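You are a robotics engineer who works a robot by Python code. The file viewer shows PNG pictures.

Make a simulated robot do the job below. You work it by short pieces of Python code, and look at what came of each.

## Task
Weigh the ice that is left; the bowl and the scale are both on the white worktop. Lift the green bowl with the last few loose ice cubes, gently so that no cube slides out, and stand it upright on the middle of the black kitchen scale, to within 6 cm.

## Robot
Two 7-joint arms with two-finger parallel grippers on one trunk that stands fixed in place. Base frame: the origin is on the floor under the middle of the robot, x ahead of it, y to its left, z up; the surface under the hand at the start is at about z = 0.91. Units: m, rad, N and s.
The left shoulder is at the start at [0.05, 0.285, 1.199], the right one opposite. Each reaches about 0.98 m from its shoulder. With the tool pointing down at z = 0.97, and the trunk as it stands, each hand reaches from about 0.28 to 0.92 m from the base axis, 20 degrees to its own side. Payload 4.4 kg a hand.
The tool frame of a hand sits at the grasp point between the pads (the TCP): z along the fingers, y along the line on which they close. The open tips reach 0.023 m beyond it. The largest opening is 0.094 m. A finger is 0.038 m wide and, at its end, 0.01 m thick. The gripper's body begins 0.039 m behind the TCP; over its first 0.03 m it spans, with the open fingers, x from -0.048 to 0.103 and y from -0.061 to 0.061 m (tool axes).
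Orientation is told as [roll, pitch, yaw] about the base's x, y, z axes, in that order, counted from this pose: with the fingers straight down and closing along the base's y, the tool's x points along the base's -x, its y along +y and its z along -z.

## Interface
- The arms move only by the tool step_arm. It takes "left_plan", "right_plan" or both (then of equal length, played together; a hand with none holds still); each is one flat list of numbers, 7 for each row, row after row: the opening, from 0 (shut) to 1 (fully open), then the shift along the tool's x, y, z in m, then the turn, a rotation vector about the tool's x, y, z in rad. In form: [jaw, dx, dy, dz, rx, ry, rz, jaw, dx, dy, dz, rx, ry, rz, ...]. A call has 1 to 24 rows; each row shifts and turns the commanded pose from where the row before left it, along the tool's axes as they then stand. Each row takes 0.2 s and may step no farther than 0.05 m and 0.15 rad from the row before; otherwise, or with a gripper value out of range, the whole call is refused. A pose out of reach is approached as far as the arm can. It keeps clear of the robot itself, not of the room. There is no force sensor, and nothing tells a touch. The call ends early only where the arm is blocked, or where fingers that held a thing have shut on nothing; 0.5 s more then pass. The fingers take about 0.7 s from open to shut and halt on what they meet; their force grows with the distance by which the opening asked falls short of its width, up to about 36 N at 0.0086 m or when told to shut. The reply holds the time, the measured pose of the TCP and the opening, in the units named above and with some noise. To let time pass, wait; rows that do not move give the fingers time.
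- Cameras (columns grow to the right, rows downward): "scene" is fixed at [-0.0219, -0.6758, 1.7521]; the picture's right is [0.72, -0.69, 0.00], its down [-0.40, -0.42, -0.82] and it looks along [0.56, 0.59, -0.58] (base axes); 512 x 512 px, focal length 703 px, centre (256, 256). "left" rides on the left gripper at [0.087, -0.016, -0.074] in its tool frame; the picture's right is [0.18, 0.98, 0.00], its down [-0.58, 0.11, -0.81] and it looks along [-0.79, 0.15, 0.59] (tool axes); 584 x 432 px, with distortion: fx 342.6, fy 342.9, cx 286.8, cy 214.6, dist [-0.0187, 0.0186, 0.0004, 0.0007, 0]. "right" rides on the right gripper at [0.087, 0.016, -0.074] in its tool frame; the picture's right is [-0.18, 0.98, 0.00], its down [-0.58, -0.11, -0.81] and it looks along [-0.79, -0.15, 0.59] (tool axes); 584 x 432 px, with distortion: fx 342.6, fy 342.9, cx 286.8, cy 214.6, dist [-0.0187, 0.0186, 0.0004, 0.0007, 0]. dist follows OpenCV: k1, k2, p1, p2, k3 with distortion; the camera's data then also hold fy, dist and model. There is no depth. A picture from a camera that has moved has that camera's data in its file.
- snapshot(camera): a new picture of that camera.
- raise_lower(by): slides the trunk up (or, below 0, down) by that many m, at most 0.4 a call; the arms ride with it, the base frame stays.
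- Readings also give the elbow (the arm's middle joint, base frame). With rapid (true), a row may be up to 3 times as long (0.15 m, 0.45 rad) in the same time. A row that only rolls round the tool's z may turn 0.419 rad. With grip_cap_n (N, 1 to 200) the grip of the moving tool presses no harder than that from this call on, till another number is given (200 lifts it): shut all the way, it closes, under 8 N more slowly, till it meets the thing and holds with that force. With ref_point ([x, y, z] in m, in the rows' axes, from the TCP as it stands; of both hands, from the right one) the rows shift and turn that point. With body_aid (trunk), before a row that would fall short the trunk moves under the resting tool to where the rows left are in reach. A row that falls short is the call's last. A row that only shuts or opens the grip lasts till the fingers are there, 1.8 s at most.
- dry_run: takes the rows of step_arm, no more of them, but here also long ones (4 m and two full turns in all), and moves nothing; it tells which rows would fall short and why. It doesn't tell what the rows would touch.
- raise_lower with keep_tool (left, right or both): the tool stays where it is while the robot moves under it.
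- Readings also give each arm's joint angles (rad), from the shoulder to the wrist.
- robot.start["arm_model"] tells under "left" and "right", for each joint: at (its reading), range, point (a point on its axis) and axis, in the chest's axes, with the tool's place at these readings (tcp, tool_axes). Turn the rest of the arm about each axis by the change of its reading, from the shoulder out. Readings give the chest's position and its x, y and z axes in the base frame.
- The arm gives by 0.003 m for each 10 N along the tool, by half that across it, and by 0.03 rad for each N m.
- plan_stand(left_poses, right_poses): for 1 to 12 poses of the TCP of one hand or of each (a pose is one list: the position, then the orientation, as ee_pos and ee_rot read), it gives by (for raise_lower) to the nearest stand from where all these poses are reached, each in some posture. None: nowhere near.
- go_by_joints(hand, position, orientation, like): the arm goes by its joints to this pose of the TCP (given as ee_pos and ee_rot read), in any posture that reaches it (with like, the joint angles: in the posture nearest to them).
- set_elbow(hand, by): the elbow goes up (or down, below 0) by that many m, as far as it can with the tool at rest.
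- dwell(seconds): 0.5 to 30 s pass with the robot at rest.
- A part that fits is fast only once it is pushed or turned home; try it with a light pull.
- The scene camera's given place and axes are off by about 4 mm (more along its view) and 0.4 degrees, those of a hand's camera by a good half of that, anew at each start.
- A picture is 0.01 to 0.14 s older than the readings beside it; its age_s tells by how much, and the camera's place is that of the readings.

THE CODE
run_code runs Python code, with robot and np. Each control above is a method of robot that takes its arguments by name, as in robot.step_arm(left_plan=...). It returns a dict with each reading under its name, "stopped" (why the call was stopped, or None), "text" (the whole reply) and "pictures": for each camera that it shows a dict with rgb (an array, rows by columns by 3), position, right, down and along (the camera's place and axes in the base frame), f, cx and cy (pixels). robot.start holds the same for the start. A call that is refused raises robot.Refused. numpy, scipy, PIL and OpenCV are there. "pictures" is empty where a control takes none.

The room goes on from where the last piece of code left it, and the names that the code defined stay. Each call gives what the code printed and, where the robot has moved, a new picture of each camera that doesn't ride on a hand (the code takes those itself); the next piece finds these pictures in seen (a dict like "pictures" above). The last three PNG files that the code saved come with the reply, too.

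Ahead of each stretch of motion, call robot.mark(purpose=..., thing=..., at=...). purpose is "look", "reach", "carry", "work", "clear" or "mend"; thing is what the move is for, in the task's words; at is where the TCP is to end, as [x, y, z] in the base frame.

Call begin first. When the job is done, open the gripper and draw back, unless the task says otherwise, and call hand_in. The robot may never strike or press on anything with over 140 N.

Request:
begin()

```text
The code runs in /workdir/runs/start0.
time: 0.0
left_ee_pos: [0.6158, 0.3698, 1.1513]
left_ee_rot: [-0.001, 0.0, 0.001]
left_width: 0.0944
left_joint angles: [1.342, 0.866, -0.963, 1.658, 1.449, -2.011, 0.723]
left_elbow: [0.3309, 0.5927, 1.142]
right_ee_pos: [0.642, -0.2469, 1.2212]
right_ee_rot: [0.001, 0.001, 0.0]
right_width: 0.094
right_joint angles: [1.59, 0.63, -1.143, 1.524, -1.576, 2.011, -2.246]
right_elbow: [0.401, -0.5166, 1.2142]
trunk travel left (down, up): [-0.278, 0.285]
chest position: [0.0007, -0.0001, 1.1985]
chest axes: [[1.0, 0.0, 0.0], [0.0, 1.0, 0.0], [0.0, 0.0, 1.0]]
at 0 s; pictures: scene
```

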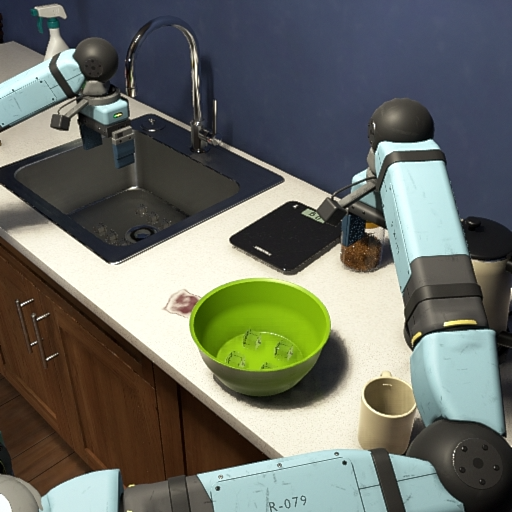

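```python
from PIL import Image
import json
print(robot.start.keys())
print(robot.start['text'])
print(robot.start['arm_model'])
S=robot.snapshot(camera='scene')['pictures']['scene']
R=robot.snapshot(camera='right')['pictures']['right']
L=robot.snapshot(camera='left')['pictures']['left']
for p in (S,R,L):
    print({k:v for k,v in p.items() if k!='rgb'})
Image.fromarray(S['rgb']).resize((1280,1280),Image.LANCZOS).save('s.png')
Image.fromarray(R['rgb']).resize((1168,864),Image.LANCZOS).save('r.png')
Image.fromarray(L['rgb']).resize((1168,864),Image.LANCZOS).save('l.png')
```

```text
dict_keys(['stopped', 'text', 'time', 'left_ee_pos', 'left_ee_rot', 'left_width', 'left_joint angles', 'left_elbow', 'right_ee_pos', 'right_ee_rot', 'right_width', 'right_joint angles', 'right_elbow', 'trunk travel left (down, up)', 'chest position', 'chest axes', 'pictures', 'arm_model'])
time: 0.0
left_ee_pos: [0.6158, 0.3698, 1.1513]
left_ee_rot: [-0.001, 0.0, 0.001]
left_width: 0.0944
left_joint angles: [1.342, 0.866, -0.963, 1.658, 1.449, -2.011, 0.723]
left_elbow: [0.3309, 0.5927, 1.142]
right_ee_pos: [0.642, -0.2469, 1.2212]
right_ee_rot: [0.001, 0.001, 0.0]
right_width: 0.094
right_joint angles: [1.59, 0.63, -1.143, 1.524, -1.576, 2.011, -2.246]
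right_elbow: [0.401, -0.5166, 1.2142]
trunk travel left (down, up): [-0.278, 0.285]
chest position: [0.0007, -0.0001, 1.1985]
chest axes: [[1.0, 0.0, 0.0], [0.0, 1.0, 0.0], [0.0, 0.0, 1.0]]
{'left': {'at': [1.34198, 0.86516, -0.96377, 1.65859, 1.44897, -2.0101, 0.72169], 'range': [[-1.15192, 2.96706], [-0.40143, 2.56563], [-2.56563, 2.56563], [0.03491, 2.51327], [-2.86234, 2.86234], [-2.00713, 2.00713], [-3.00197, 3.00197]], 'point': [[0.05, 0.2094, 0.0], [0.05, 0.285, 0.0], [0.1296, 0.3809, -0.0185], [0.33, 0.5941, -0.0535], [0.431, 0.5318, -0.0013], [0.616, 0.3694, 0.1143], [0.6159, 0.3694, 0.0593]], 'axis': [[0.0, -1.0, 0.0], [0.2268, 0.0, 0.974], [-0.6316, -0.7612, 0.1471], [0.2366, -0.3699, -0.8984], [-0.6801, 0.5973, -0.4251], [-0.66, -0.7513, 0.0003], [0.0003, 0.0, 1.0]], 'slides': [False, False, False, False, False, False, False], 'tcp': [0.6159, 0.3694, -0.0477], 'tool_axes': [[-1.0, -0.0009, 0.0003], [-0.0009, 1.0, 0.0], [-0.0003, 0.0, -1.0]]}, 'right': {'at': [1.58965, 0.63076, -1.14302, 1.52367, -1.57603, 2.00992, -2.24641], 'range': [[-1.15192, 2.96706], [-0.40143, 2.56563], [-2.56563, 2.56563], [0.03491, 2.51327], [-2.86234, 2.86234], [-2.00713, 2.00713], [-3.00197, 3.00197]], 'point': [[0.05, -0.2094, 0.0], [0.05, -0.285, 0.0], [0.1517, -0.3593, 0.0019], [0.3997, -0.518, 0.0149], [0.4878, -0.4401, 0.0692], [0.6418, -0.248, 0.1849], [0.6418, -0.248, 0.1299]], 'axis': [[0.0, -1.0, 0.0], [0.0189, 0.0, -0.9998], [0.8074, -0.5898, 0.0153], [-0.2618, -0.335, 0.9051], [0.5661, 0.7062, 0.4252], [-0.7803, 0.6255, 0.0], [0.0, 0.0, -1.0]], 'slides': [False, False, False, False, False, False, False], 'tcp': [0.6418, -0.248, 0.0229], 'tool_axes': [[-1.0, 0.0, 0.0], [0.0, 1.0, 0.0], [0.0, 0.0, -1.0]]}}
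{'position': array([-0.0219, -0.6758,  1.7521]), 'right': array([ 0.7229, -0.6909,  0.    ]), 'down': array([-0.3997, -0.4182, -0.8157]), 'along': array([ 0.5636,  0.5896, -0.5785]), 'f': 703.4, 'cx': 256.0, 'cy': 256.0, 'age_s': 0.05}
{'position': array([ 0.5538, -0.2322,  1.2952]), 'right': array([ 0.1854,  0.9826, -0.001 ]), 'down': array([ 0.5815, -0.1089,  0.8062]), 'along': array([ 0.7921, -0.1501, -0.5916]), 'f': 342.6, 'cx': 286.8, 'cy': 214.6, 'fy': 342.9, 'dist': array([-0.0187,  0.0186,  0.0004,  0.0007,  0.    ]), 'model': 'radial', 'age_s': 0.04}
{'position': array([0.5275, 0.3533, 1.2249]), 'right': array([-0.1845,  0.9828,  0.0021]), 'down': array([0.5822, 0.1076, 0.8059]), 'along': array([ 0.7919,  0.1499, -0.592 ]), 'f': 342.6, 'cx': 286.8, 'cy': 214.6, 'fy': 342.9, 'dist': array([-0.0187,  0.0186,  0.0004,  0.0007,  0.    ]), 'model': 'radial', 'age_s': 0.045}
at 0 s; pictures: s.png, r.png, l.png
```

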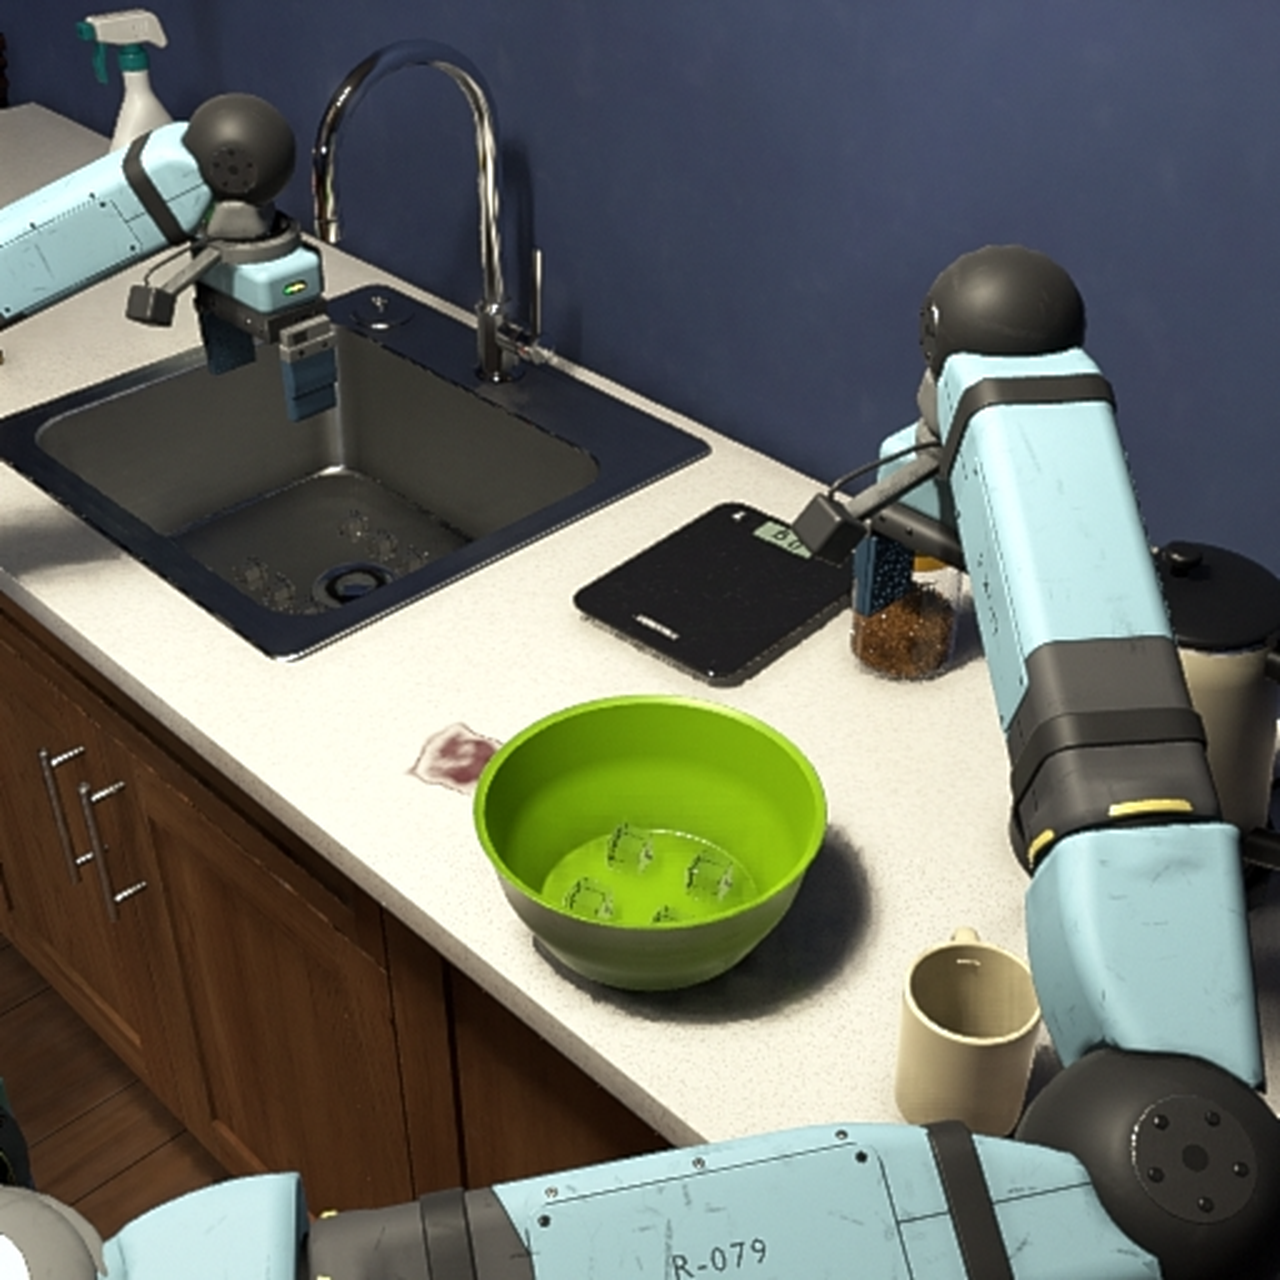

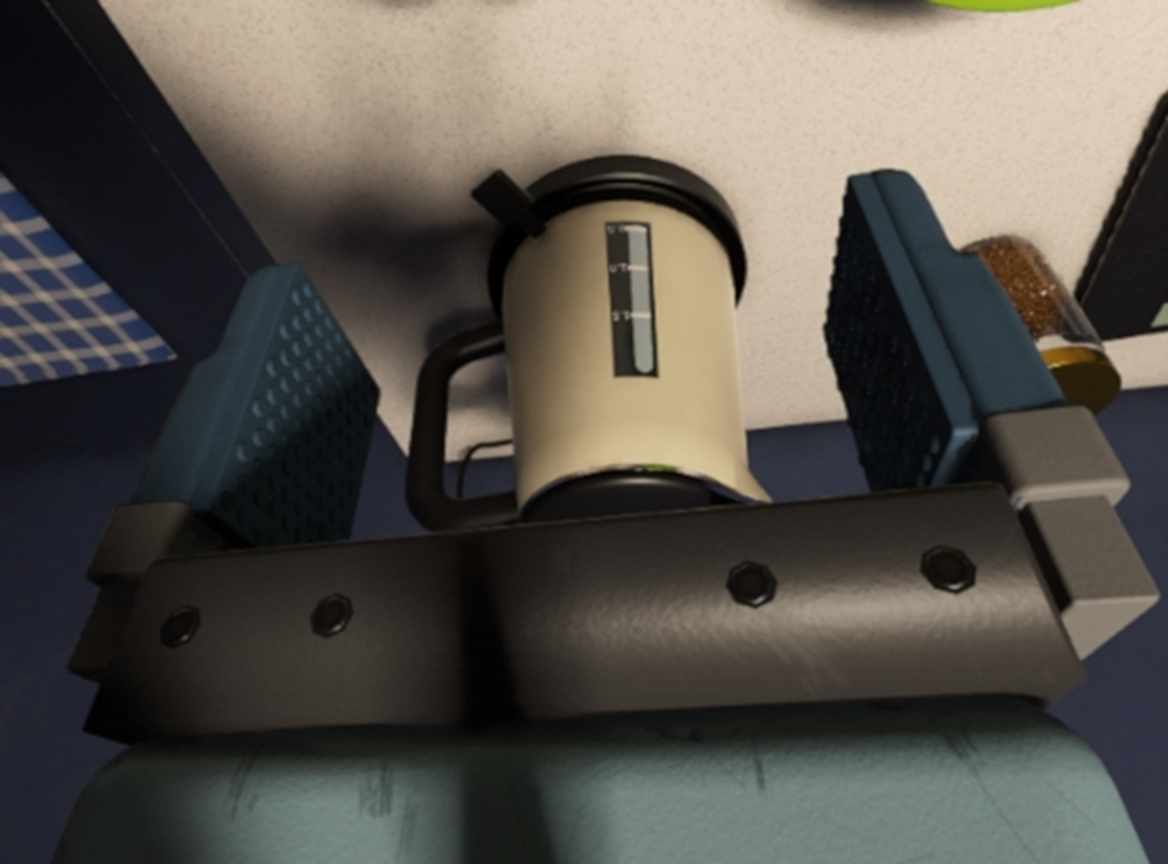

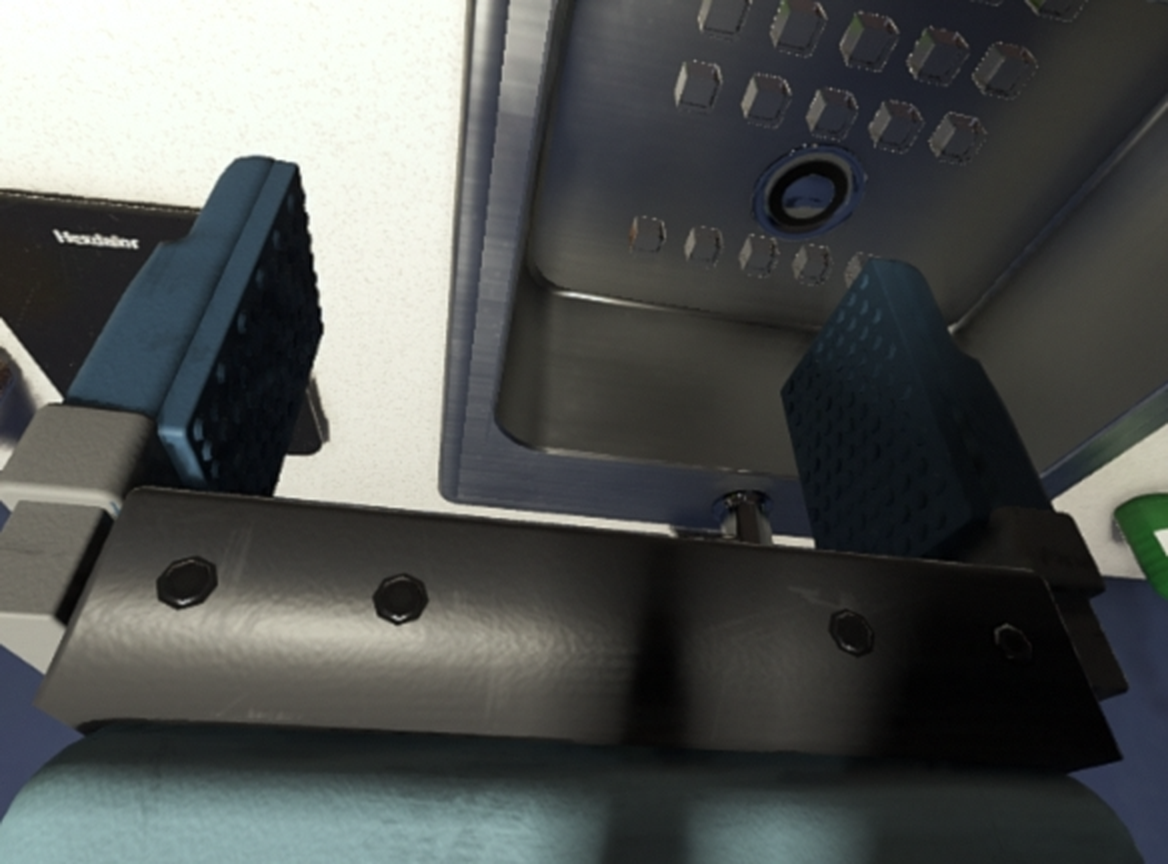

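```python
import cv2
def ray(p,u,v):
    if 'dist' in p and p.get('dist') is not None:
        K=np.array([[p['f'],0,p['cx']],[0,p.get('fy',p['f']),p['cy']],[0,0,1]])
        x,y=cv2.undistortPoints(np.array([[[u,v]]],float),K,np.array(p['dist']))[0,0]
    else:
        x=(u-p['cx'])/p['f'];y=(v-p['cy'])/p['f']
    d=np.array(p['along'])+x*np.array(p['right'])+y*np.array(p['down'])
    return d/np.linalg.norm(d)
def onz(p,u,v,z):
    d=ray(p,u,v);o=np.array(p['position']);return o+d*(z-o[2])/d[2]
def proj(p,P):
    P=np.atleast_2d(P)-np.array(p['position'])
    c=np.stack([P@p['right'],P@p['down'],P@p['along']],1)
    K=np.array([[p['f'],0,p['cx']],[0,p.get('fy',p['f']),p['cy']],[0,0,1]])
    dist=np.array(p['dist']) if p.get('dist') is not None else np.zeros(5)
    return cv2.projectPoints(c,np.zeros(3),np.zeros(3),K,dist)[0][:,0]
def crop(p,box,sc,name):
    im=Image.fromarray(p['rgb']).crop(box); im=im.resize((im.width*sc,im.height*sc),Image.BICUBIC); im.save(name); return im
crop(S,(175,260,355,410),7,'a.png')
crop(S,(215,185,395,290),7,'b.png')
for uv in [(573,598),(728,500),(727,686)]:
    print(onz(S,uv[0]/2.5,uv[1]/2.5,0.925))
for uv in [(0,580),(700,1140),(290,658),(712,450)]:
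    print(onz(S,uv[0]/2.5,uv[1]/2.5,0.91))
```

```text
[0.78535266 0.25027393 0.925     ]
[0.99530283 0.27170344 0.925     ]
[0.790131   0.07496731 0.925     ]
[0.45849438 0.63218276 0.91      ]
[ 0.47126407 -0.21120952  0.91      ]
[0.57450493 0.36142728 0.91      ]
[1.07095536 0.36572951 0.91      ]
at 0 s; pictures: a.png, b.png
```

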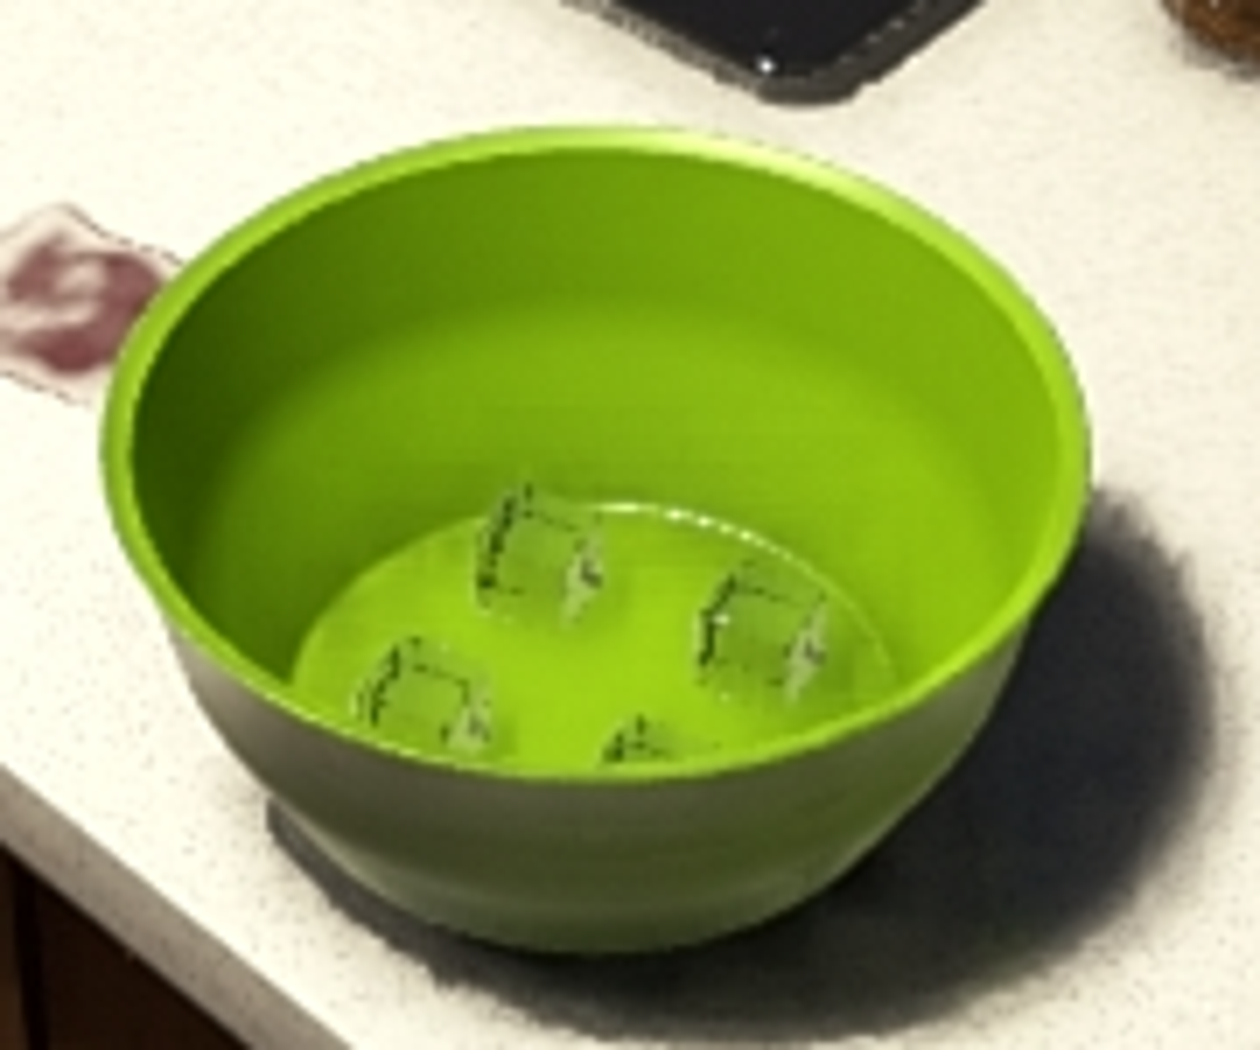

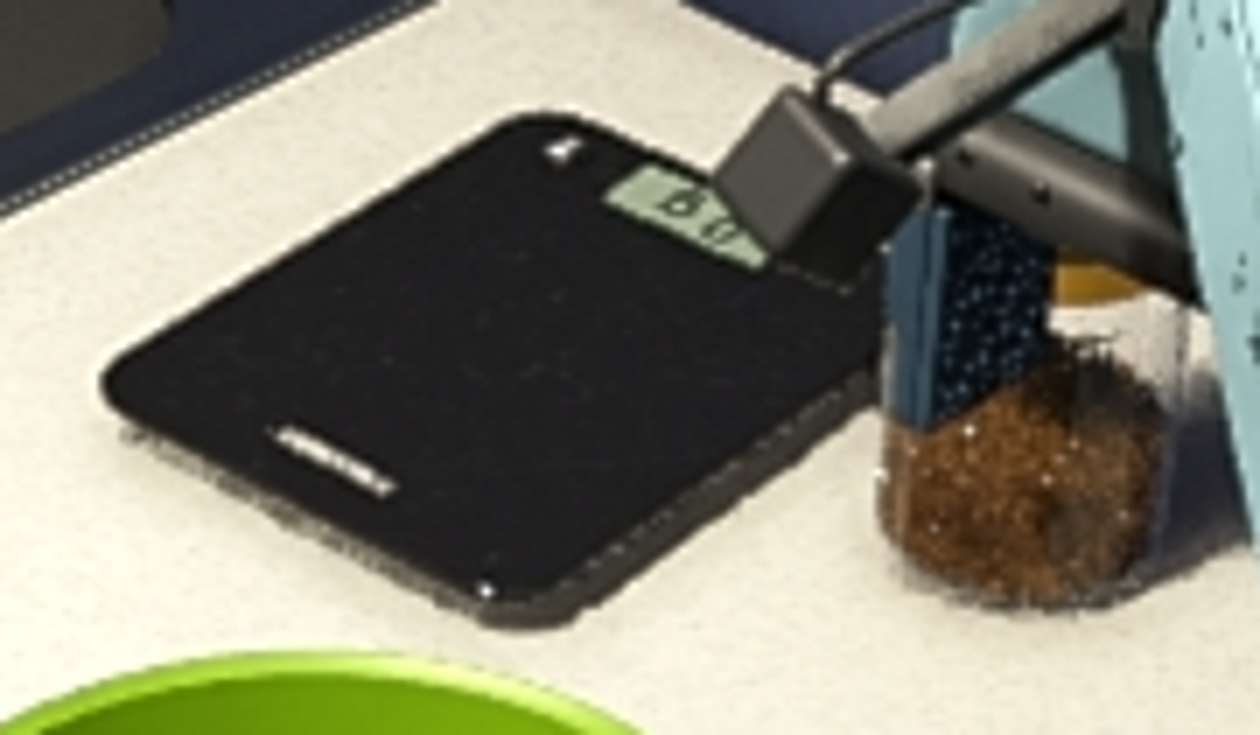

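```python
from scipy.optimize import least_squares
def c2(pts,ox=175,oy=260,sc=7): return [((x+0.5)/sc+ox-0.5,(y+0.5)/sc+oy-0.5) for x,y in pts]
outer=c2([(100,450),(125,340),(190,257),(300,186),(430,142),(600,124),(760,143),(900,191),(1020,280),(1075,370),(1092,460),(1060,563),(980,664),(860,738),(740,772),(600,785),(450,771),(320,730),(210,660),(135,567)])
inner=c2([(132,450),(160,342),(230,262),(350,190),(480,157),(600,148),(740,162),(880,212),(1000,300),(1060,450),(1020,580),(900,697),(750,757),(600,772),(450,757),(300,697),(180,590)])
floor=c2([(293,680),(330,605),(400,550),(470,520),(620,506),(700,518),(780,553),(860,615),(895,680)])
base=c2([(600,953),(500,943),(700,942),(780,912),(420,913)])
def fitc(p,pts,z):
    P=np.array([onz(p,u,v,z) for u,v in pts])[:,:2]
    r=least_squares(lambda x:np.linalg.norm(P-x[:2],axis=1)-x[2],[*P.mean(0),0.1])
    return r.x.round(4),np.abs(r.fun).max().round(4)
for z in [0.98,1.0,1.01,1.02,1.03,1.04]:
    print(z,fitc(S,outer,z),fitc(S,inner,z))
for z in [0.91,0.915,0.92,0.93]:
    print(z,fitc(S,floor,z),fitc(S,base,z))
crop(R,(384,0,584,80),6,'a.png')
for z in [0.98,1.0,1.02,1.04]:
    print(z,[onz(R,u,v,z).round(4) for u,v in [(465,0),(500,5.5),(538,0)]])
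```

```text
0.98 (array([ 0.6052, -0.0284,  0.1199]), np.float64(0.002)) (array([ 0.6034, -0.0306,  0.1126]), np.float64(0.0021))
1.0 (array([ 0.589 , -0.0452,  0.1168]), np.float64(0.0019)) (array([ 0.5872, -0.0473,  0.1096]), np.float64(0.002))
1.01 (array([ 0.5809, -0.0536,  0.1152]), np.float64(0.0019)) (array([ 0.5791, -0.0557,  0.1082]), np.float64(0.002))
1.02 (array([ 0.5728, -0.062 ,  0.1137]), np.float64(0.0019)) (array([ 0.571 , -0.064 ,  0.1067]), np.float64(0.002))
1.03 (array([ 0.5646, -0.0704,  0.1121]), np.float64(0.0018)) (array([ 0.5629, -0.0724,  0.1053]), np.float64(0.0019))
1.04 (array([ 0.5565, -0.0787,  0.1106]), np.float64(0.0018)) (array([ 0.5548, -0.0807,  0.1038]), np.float64(0.0019))
0.91 (array([ 0.5884, -0.045 ,  0.0748]), np.float64(0.0009)) (array([ 0.5849, -0.0507,  0.0746]), np.float64(0.0002))
0.915 (array([ 0.5848, -0.0488,  0.0743]), np.float64(0.0009)) (array([ 0.5813, -0.0544,  0.0741]), np.float64(0.0002))
0.92 (array([ 0.5812, -0.0525,  0.0739]), np.float64(0.0009)) (array([ 0.5777, -0.0581,  0.0737]), np.float64(0.0002))
0.93 (array([ 0.5739, -0.06  ,  0.073 ]), np.float64(0.0009)) (array([ 0.5705, -0.0655,  0.0728]), np.float64(0.0002))
0.98 [array([ 0.7039, -0.1086,  0.98  ]), array([ 0.714 , -0.0785,  0.98  ]), array([ 0.7157, -0.0488,  0.98  ])]
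1.0 [array([ 0.6944, -0.1164,  1.    ]), array([ 0.7039, -0.0883,  1.    ]), array([ 0.7054, -0.0605,  1.    ])]
1.02 [array([ 0.6849, -0.1243,  1.02  ]), array([ 0.6937, -0.098 ,  1.02  ]), array([ 0.6951, -0.0721,  1.02  ])]
1.04 [array([ 0.6753, -0.1321,  1.04  ]), array([ 0.6835, -0.1078,  1.04  ]), array([ 0.6848, -0.0837,  1.04  ])]
at 0 s; pictures: a.png
```

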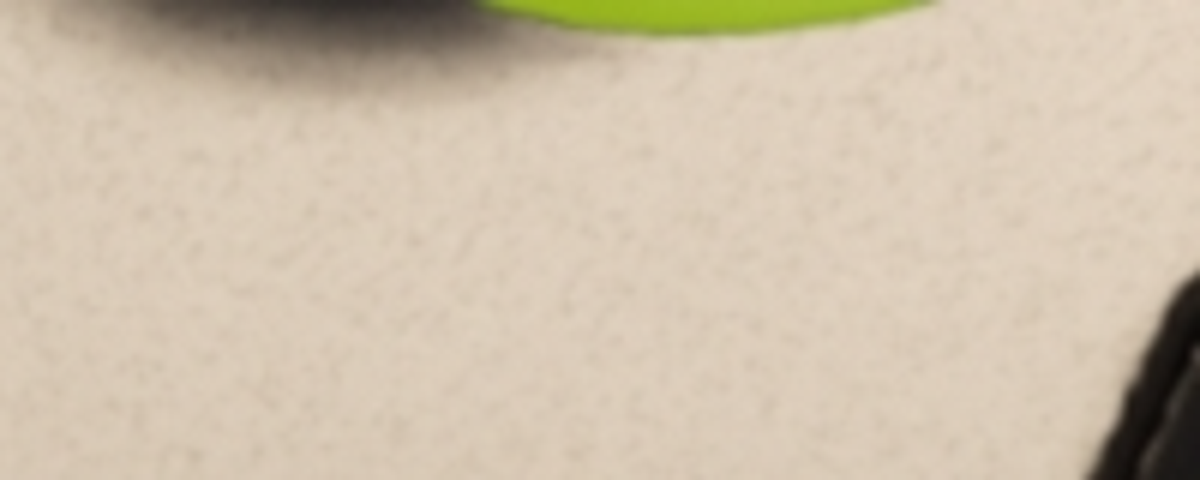

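```python
from PIL import ImageDraw
from scipy.spatial.transform import Rotation as Rot
R0=np.diag([-1.,1,-1])
def Rm(rpy): return Rot.from_euler('xyz',rpy).as_matrix()@R0
def tri(obs):
    A=np.zeros((3,3));b=np.zeros(3)
    for p,u,v in obs:
        d=ray(p,u,v);M=np.eye(3)-np.outer(d,d);A+=M;b+=M@p['position']
    X=np.linalg.solve(A,b)
    return X.round(4),[ (proj(p,X)[0]-[u,v]).round(1) for p,u,v in obs]
def overlay(p,box,sc,name,groups):
    im=Image.fromarray(p['rgb']).crop(box); im=im.resize((im.width*sc,im.height*sc),Image.BICUBIC)
    d=ImageDraw.Draw(im)
    for P,col in groups:
        for u,v in proj(p,P):
            x=(u+0.5-box[0])*sc;y=(v+0.5-box[1])*sc
            d.ellipse([x-2,y-2,x+2,y+2],fill=col)
    im.save(name)
def fingers(pos,rot,w):
    M=Rm(rot);P=[]
    for s in (-1,1):
        for x in (-0.019,0.019):
            for y in (w/2,w/2+0.01):
                P.append(np.array(pos)+M@[x,s*y,0.023])
    return np.array(P)
st=robot.start
overlay(S,(40,90,160,190),10,'a.png',[(fingers(st['left_ee_pos'],st['left_ee_rot'],0.094),'red'),(np.array([L['position']]),'yellow')])
overlay(S,(300,170,400,270),10,'b.png',[(fingers(st['right_ee_pos'],st['right_ee_rot'],0.094),'red'),(np.array([R['position']]),'yellow')])
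crop(L,(0,70,240,270),5,'c.png')
lg=c2([(277,434),(393,490)],215,185,7)
print(onz(S,*lg[0],0.925),onz(S,*lg[1],0.925))
print(onz(L,139/2,244/2,0.925),onz(L,54/2,237/2,0.925))
print(tri([(S,*lg[0]),(L,139/2,244/2)]),tri([(S,*lg[1]),(L,54/2,237/2)]))
print(onz(L,443/2,497/2,0.912),onz(S,710/2.5,450/2.5,0.912))
```

```text
[0.8044465  0.19423669 0.925     ] [0.80905792 0.15008581 0.925     ]
[0.80488715 0.1662585  0.925     ] [0.80822673 0.1230315  0.925     ]
(array([0.7885, 0.177 , 0.9418]), [array([ 0.2, -0.2]), array([ 0. , -0.6])]) (array([0.7938, 0.1348, 0.9403]), [array([ 0.1, -0. ]), array([ 0. , -0.1])])
[1.06747945 0.33682182 0.912     ] [1.06695125 0.36460208 0.912     ]
at 0 s; pictures: a.png, b.png, c.png
```

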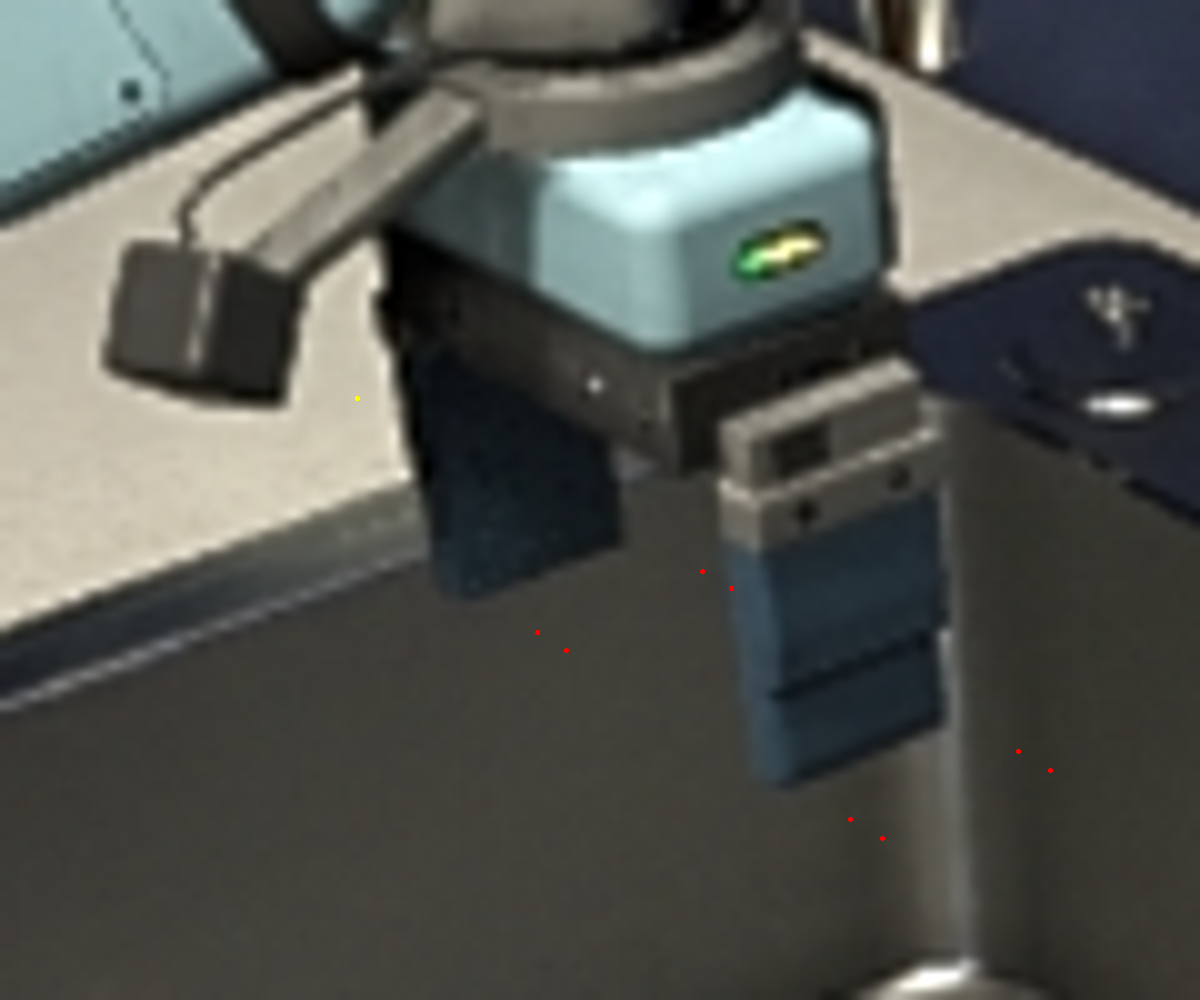

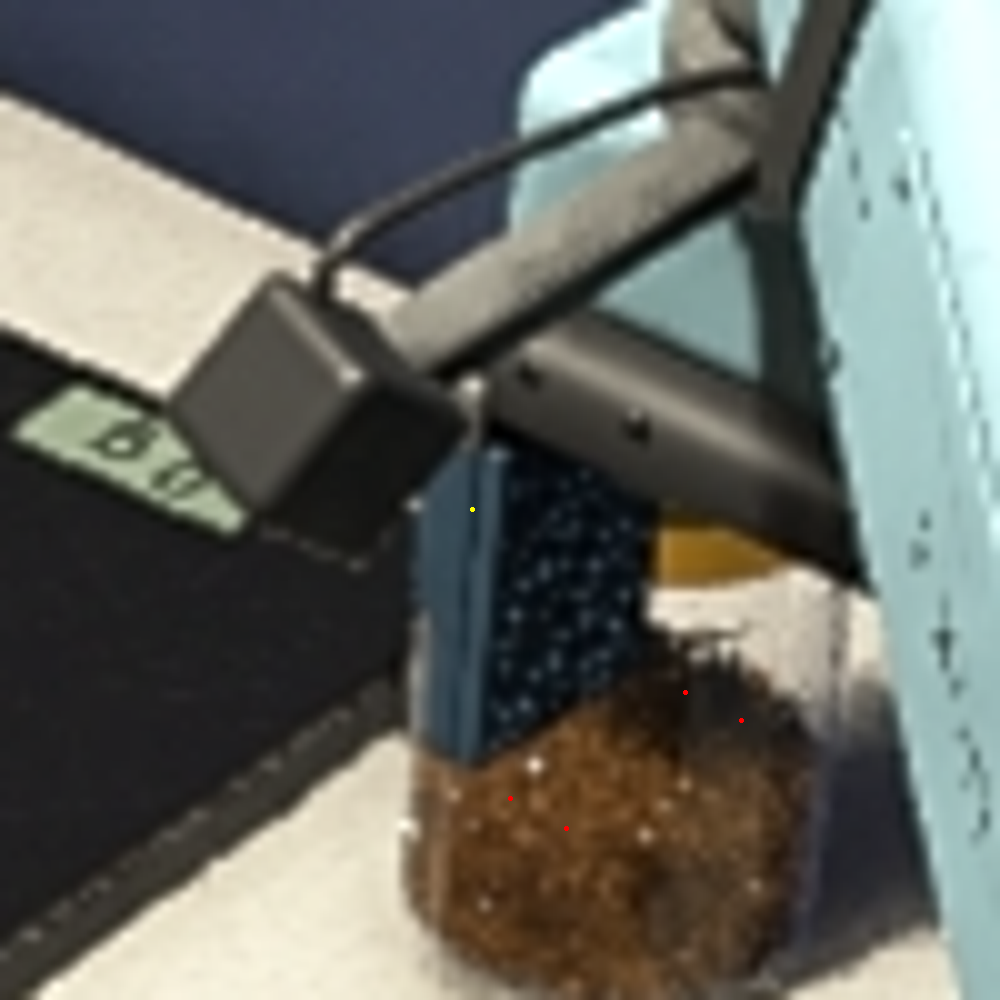

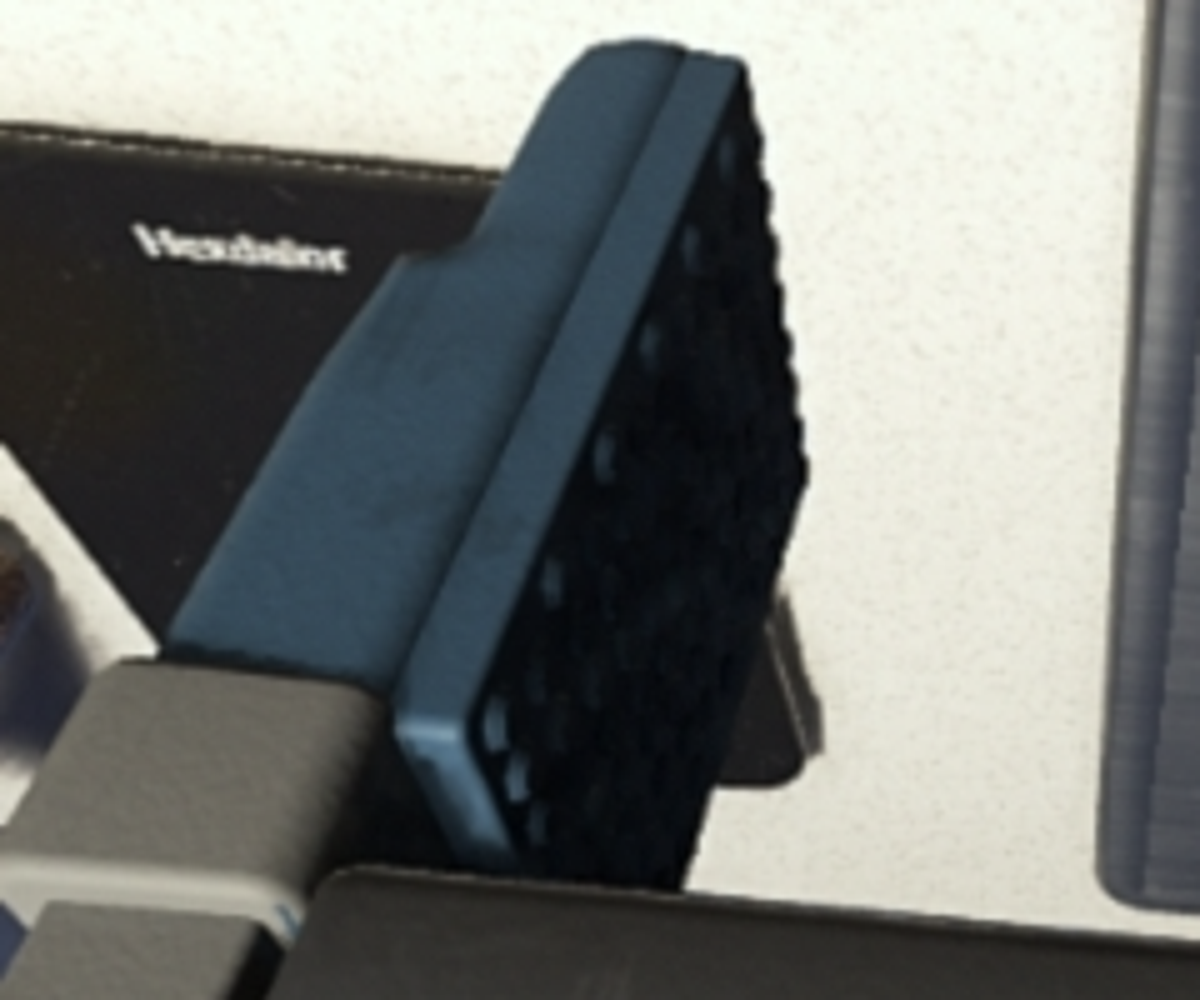

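```python
def tp(hand,x,y,z): return np.array(st[hand+'_ee_pos'])+Rm(st[hand+'_ee_rot'])@[x,y,z]
obs=[(tp('left',0.019,0.047,0.023),c2([(467,602)],40,90,10)[0]),
     (tp('left',-0.019,0.047,0.023),c2([(625,541)],40,90,10)[0]),
     (tp('left',0.019,-0.057,0.023),c2([(785,791)],40,90,10)[0]),
     (tp('left',-0.019,-0.057,0.023),c2([(948,722)],40,90,10)[0]),
     (tp('right',0.019,0.047,0.023),c2([(470,770)],300,170,10)[0]),
     (tp('right',0.019,0.057,0.023),c2([(418,742)],300,170,10)[0]),
     (onz(L,443/2,497/2,0.912),(710/2.5-.3,450/2.5-.3))]
def adj(x):
    q=dict(S);Q=Rot.from_rotvec(x[3:6]).as_matrix()
    q['position']=S['position']+x[:3]
    for k in ('right','down','along'): q[k]=Q@S[k]
    return q
def res(x):
    q=adj(x);r=[]
    for i,(P,uv) in enumerate(obs): r+=list((proj(q,P)[0]-uv)/(0.7 if i<6 else 2))
    r+=list((proj(q,onz(L,139/2-.25,244/2-.25,x[6]))[0]-lg[0])/1.5)+list((proj(q,onz(L,54/2-.25,237/2-.25,x[6]))[0]-lg[1])/1.5)
    r+=list(x[:3]/0.005)+list(x[3:6]/0.008)+[(x[6]-0.928)/0.01]
    return np.array(r)
sol=least_squares(res,[0,0,0,0,0,0,0.928]);print(sol.x.round(4),sol.fun.round(1))
xc=sol.x;S2=adj(xc)
for z in [0.99,1.0,1.01,1.02]:
    f=fitc(S2,outer,z)
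    print(z,f,fitc(S2,inner,z),[np.linalg.norm(onz(R,u,v,z)[:2]-f[0][:2]).round(4) for u,v in [(464,0),(500,5.5),(539,0)]])
for z in [0.91,0.915]:
    print(z,fitc(S2,floor,z),fitc(S2,base,z))
sc_pts=c2([(130,355),(500,125),(600,128),(700,170),(125,412),(460,585),(550,585),(870,360)],215,185,7)
for uv in sc_pts: print(onz(S2,*uv,xc[6]).round(4))
print('jar',onz(S2,*c2([(1025,610)],215,185,7)[0],0.91),onz(S2,*c2([(880,500)],215,185,7)[0],0.915),onz(S2,*c2([(1165,520)],215,185,7)[0],0.915))
print('mug',onz(S2,960/2.5,1135/2.5,0.91),[onz(S2,972/2.5,992/2.5,z) for z in (1.0,1.01)])
crop(R,(444,20,584,220),6,'a.png')
```

```text
[ 0.0019 -0.0014 -0.0022 -0.0061  0.0021 -0.0116  0.9263] [-0.4  0.1  0.8 -0.1 -0.4 -0.1  0.4 -0.   0.2  0.1 -0.3 -0.1 -0.1 -0.3
 -0.   0.2 -0.3  0.3  0.4 -0.3 -0.4 -0.8  0.3 -1.5 -0.2]
0.99 (array([ 0.5988, -0.0562,  0.1168]), np.float64(0.0016)) (array([ 0.597 , -0.0582,  0.1096]), np.float64(0.0019)) [np.float64(0.1153), np.float64(0.1135), np.float64(0.1119)]
1.0 (array([ 0.5907, -0.0643,  0.1152]), np.float64(0.0016)) (array([ 0.5889, -0.0664,  0.1082]), np.float64(0.0019)) [np.float64(0.1163), np.float64(0.1157), np.float64(0.1149)]
1.01 (array([ 0.5825, -0.0725,  0.1137]), np.float64(0.0016)) (array([ 0.5807, -0.0745,  0.1067]), np.float64(0.0018)) [np.float64(0.1175), np.float64(0.1181), np.float64(0.1181)]
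1.02 (array([ 0.5744, -0.0807,  0.1122]), np.float64(0.0015)) (array([ 0.5726, -0.0827,  0.1053]), np.float64(0.0018)) [np.float64(0.1189), np.float64(0.1205), np.float64(0.1212)]
0.91 (array([ 0.5902, -0.0644,  0.0742]), np.float64(0.0008)) (array([ 0.5875, -0.0688,  0.0743]), np.float64(0.0002))
0.915 (array([ 0.5866, -0.0681,  0.0738]), np.float64(0.0008)) (array([ 0.5838, -0.0725,  0.0738]), np.float64(0.0002))
[0.8015 0.2277 0.9263]
[0.9764 0.2417 0.9263]
[0.9981 0.2182 0.9263]
[1.0021 0.1788 0.9263]
[0.78   0.2067 0.9263]
[0.7894 0.0788 0.9263]
[0.8075 0.0613 0.9263]
[0.9583 0.0718 0.9263]
jar [ 0.91192447 -0.02622841  0.91      ] [0.91793681 0.03283833 0.915     ] [ 0.9695069  -0.03105031  0.915     ]
mug [ 0.58545534 -0.3309749   0.91      ] [array([ 0.60665232, -0.3112277 ,  1.        ]), array([ 0.59829593, -0.31610762,  1.01      ])]
at 0 s; pictures: a.png
```

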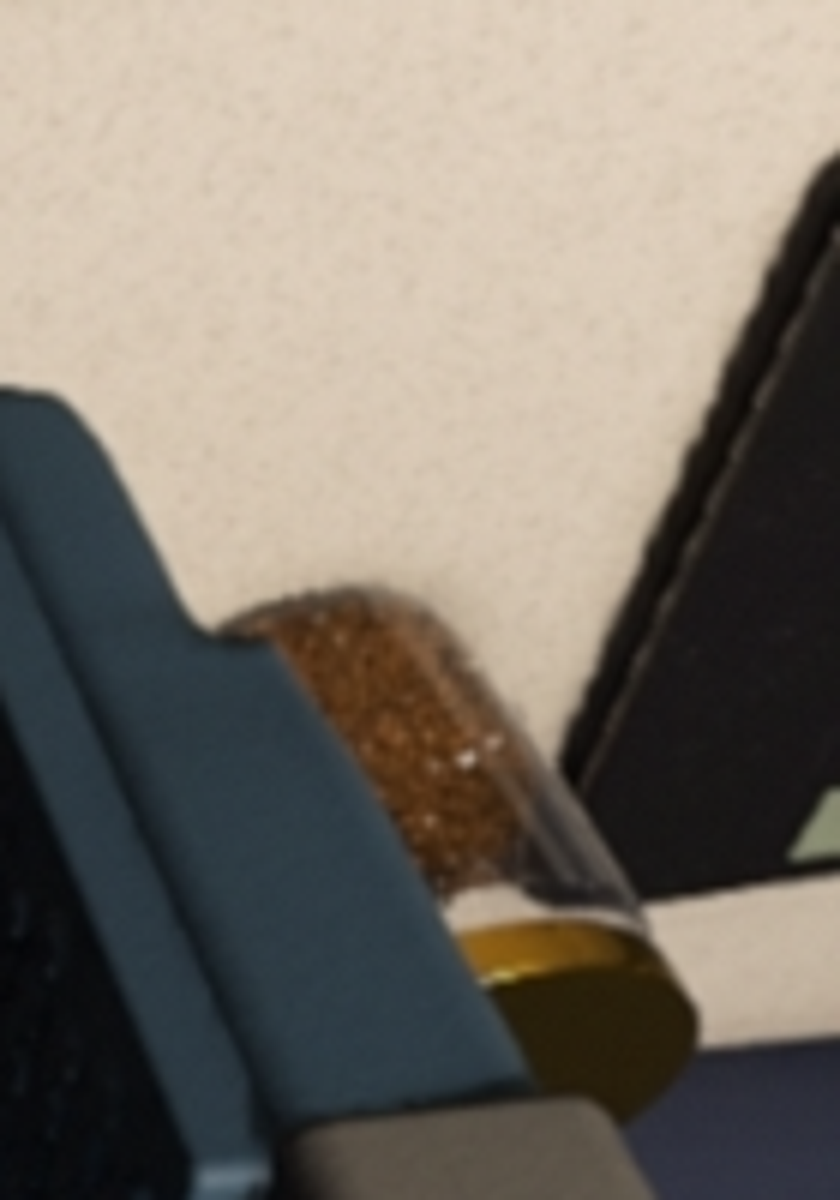

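```python
C=np.array([0.589,-0.066])
def circ(c,r,z,n=90):
    a=np.linspace(0,2*np.pi,n,endpoint=False);return np.stack([c[0]+r*np.cos(a),c[1]+r*np.sin(a),np.full(n,z)],1)
crease=c2([(215,510),(270,420),(360,355),(480,315),(620,303),(750,322),(870,380),(950,470)])
for z in [0.95,0.955,0.96,0.965,0.97]: print(z,fitc(S2,crease,z))
g=S['rgb'].astype(float)
ims=[robot.snapshot(camera='scene')['pictures']['scene']['rgb'].astype(float) for _ in range(4)]
Sa=dict(S2);Sa['rgb']=np.clip(np.mean(ims+[g],0),0,255).astype(np.uint8)
Sg=dict(Sa);Sg['rgb']=(255*(Sa['rgb']/255.)**0.7).astype(np.uint8)
overlay(Sg,(175,260,355,410),7,'a.png',[(circ(C,0.114,1.001),'red'),(circ(C,0.103,0.96),'blue'),(circ(C,0.075,0.91),'white')])
J=np.array([0.943,0.001])
scale=np.array([[0.779,0.226,0.926],[0.791,0.060,0.926],[1.008,0.076,0.926],[0.996,0.243,0.926]])
edge=np.concatenate([np.linspace(scale[i],scale[(i+1)%4],15) for i in range(4)])
overlay(Sa,(215,185,395,290),7,'b.png',[(circ(J,0.041,0.91,40),'red'),(circ(J,0.037,1.04,40),'blue'),(edge,'red')])
overlay(R,(444,20,584,220),6,'c.png',[(circ(J,0.041,0.91,40),'red'),(circ(J,0.037,1.04,40),'blue'),(edge,'red')])
```

```text
0.95 (array([ 0.6004, -0.0544,  0.0922]), np.float64(0.001))
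0.955 (array([ 0.5965, -0.0583,  0.0916]), np.float64(0.001))
0.96 (array([ 0.5927, -0.0622,  0.0911]), np.float64(0.001))
0.965 (array([ 0.5888, -0.0661,  0.0905]), np.float64(0.001))
0.97 (array([ 0.5849, -0.07  ,  0.0899]), np.float64(0.001))
at 0 s; pictures: a.png, b.png, c.png
```

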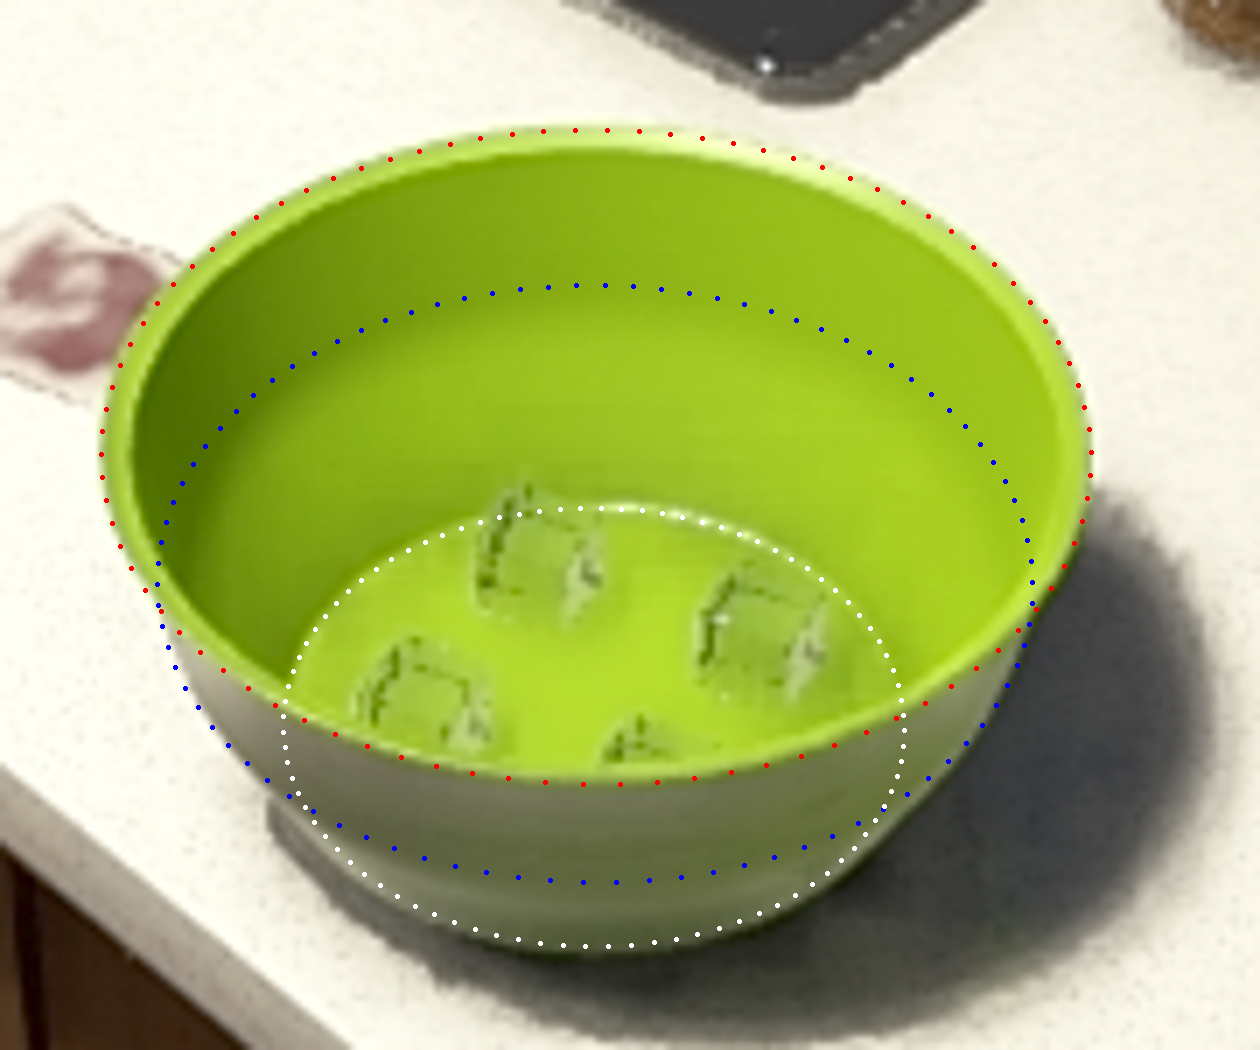

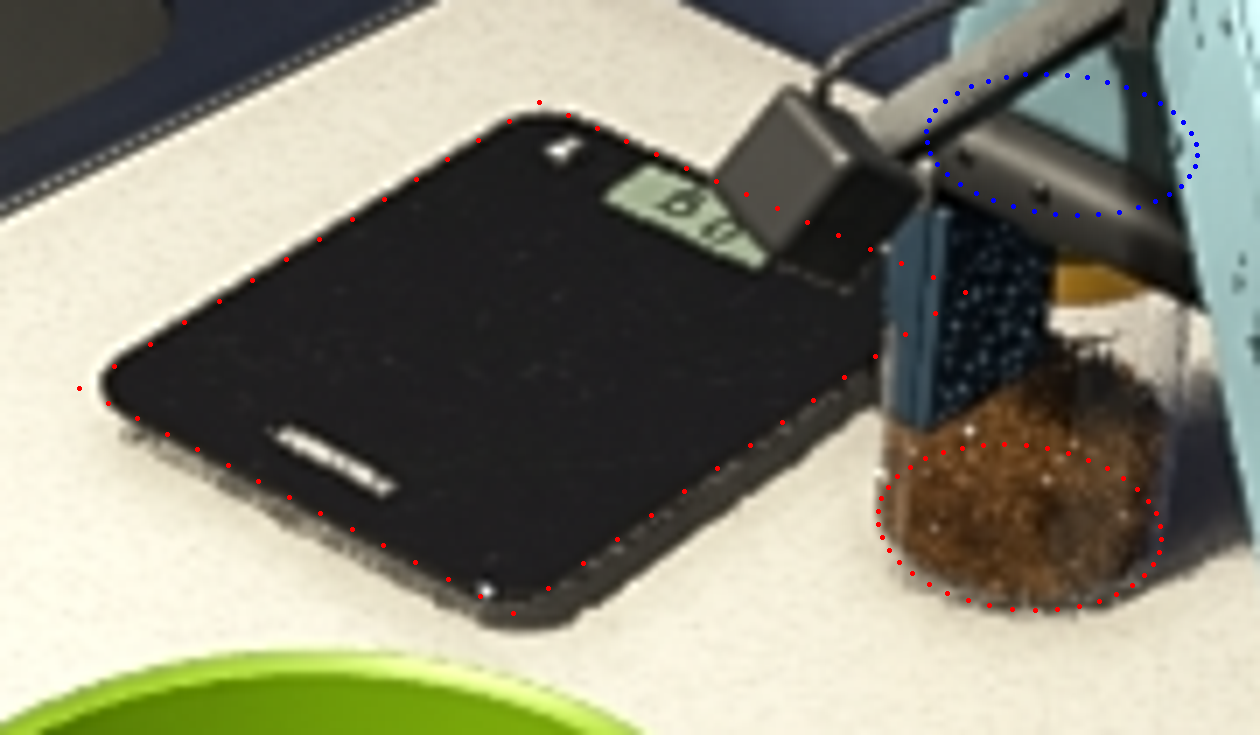

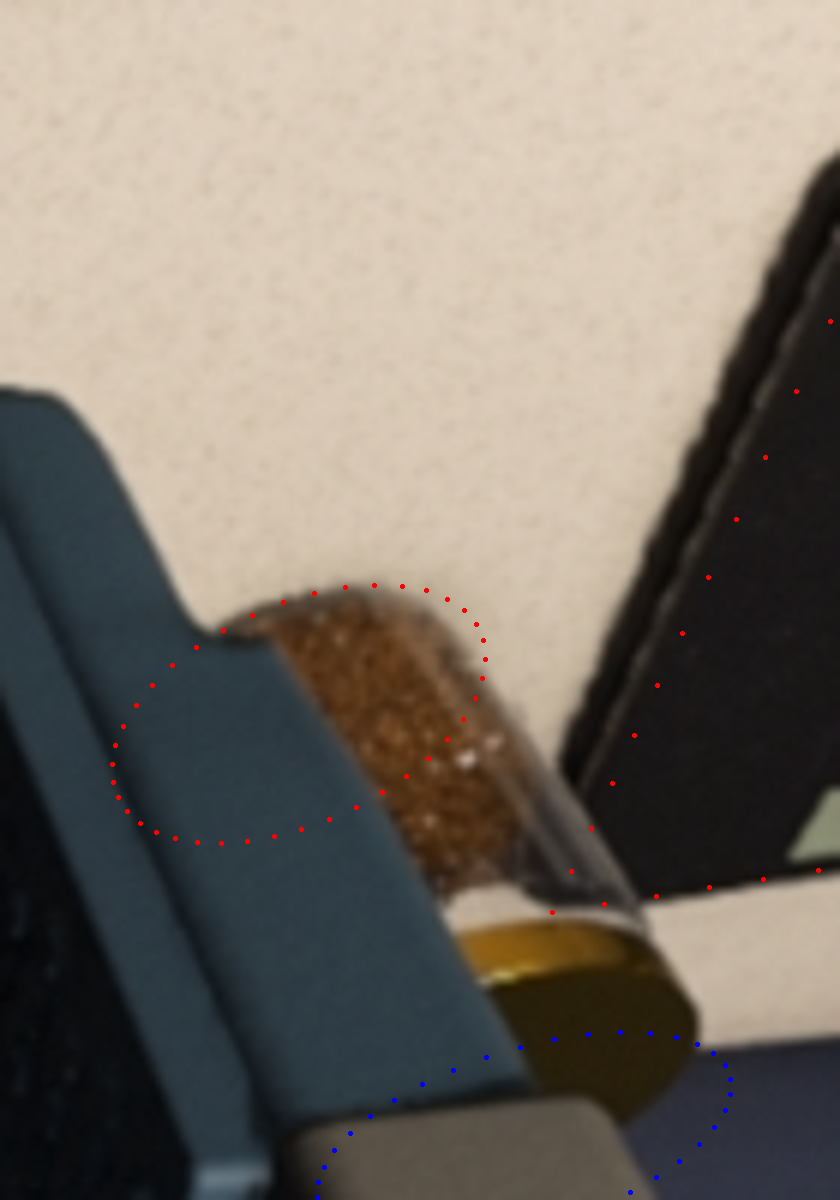

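```python
from scipy.spatial.transform import Slerp
def grasp_pose(c,phi,tilt,r,z):
    e=np.array([np.cos(phi),np.sin(phi),0]);up=np.array([0,0,1.])
    zt=-np.cos(tilt)*up-np.sin(tilt)*e; yt=np.cos(tilt)*e-np.sin(tilt)*up
    return np.array([c[0],c[1],z])+r*e,np.stack([np.cross(yt,zt),yt,zt],1)
def rpy(M): return Rot.from_matrix(M@R0.T).as_euler('xyz')
def rows_from(p,M,seq):
    out=[]
    for j,q,N in seq:
        out+= [float(j),*map(float,M.T@(q-p)),*map(float,Rot.from_matrix(M.T@N).as_rotvec())];p,M=q,N
    return out
p0=np.array(st['left_ee_pos']);M0=Rm(st['left_ee_rot'])
T=np.array([0.880,0.160])
for ph in (120,135,150):
    pg,Mg=grasp_pose(C,np.radians(ph),np.radians(15),0.1055,0.985)
    d=np.r_[T-C,0]
    seq=[(0.55,pg-0.075*Mg[:,2],Mg),(0.55,pg,Mg),(0.55,pg+[0,0,0.06],Mg),(0.55,pg+d+[0,0,0.06],Mg),(0.55,pg+d+[0,0,0.015],Mg),(0.55,pg+d+[0,0,0.015]-0.1*Mg[:,2],Mg)]
    r=robot.dry_run(left_plan=rows_from(p0,M0,seq));print(ph,pg,rpy(Mg),r['text'])
```

```text
120 [0.53625    0.02536568 0.985     ] [-0.26179939  0.          0.52359878] every row is in reach
135 [0.51440023 0.00859977 0.985     ] [-0.26179939  0.          0.78539816] every row is in reach
150 [ 0.49763432 -0.01325     0.985     ] [-0.26179939  0.          1.04719755] every row is in reach
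at 0 s; pictures: scene
```

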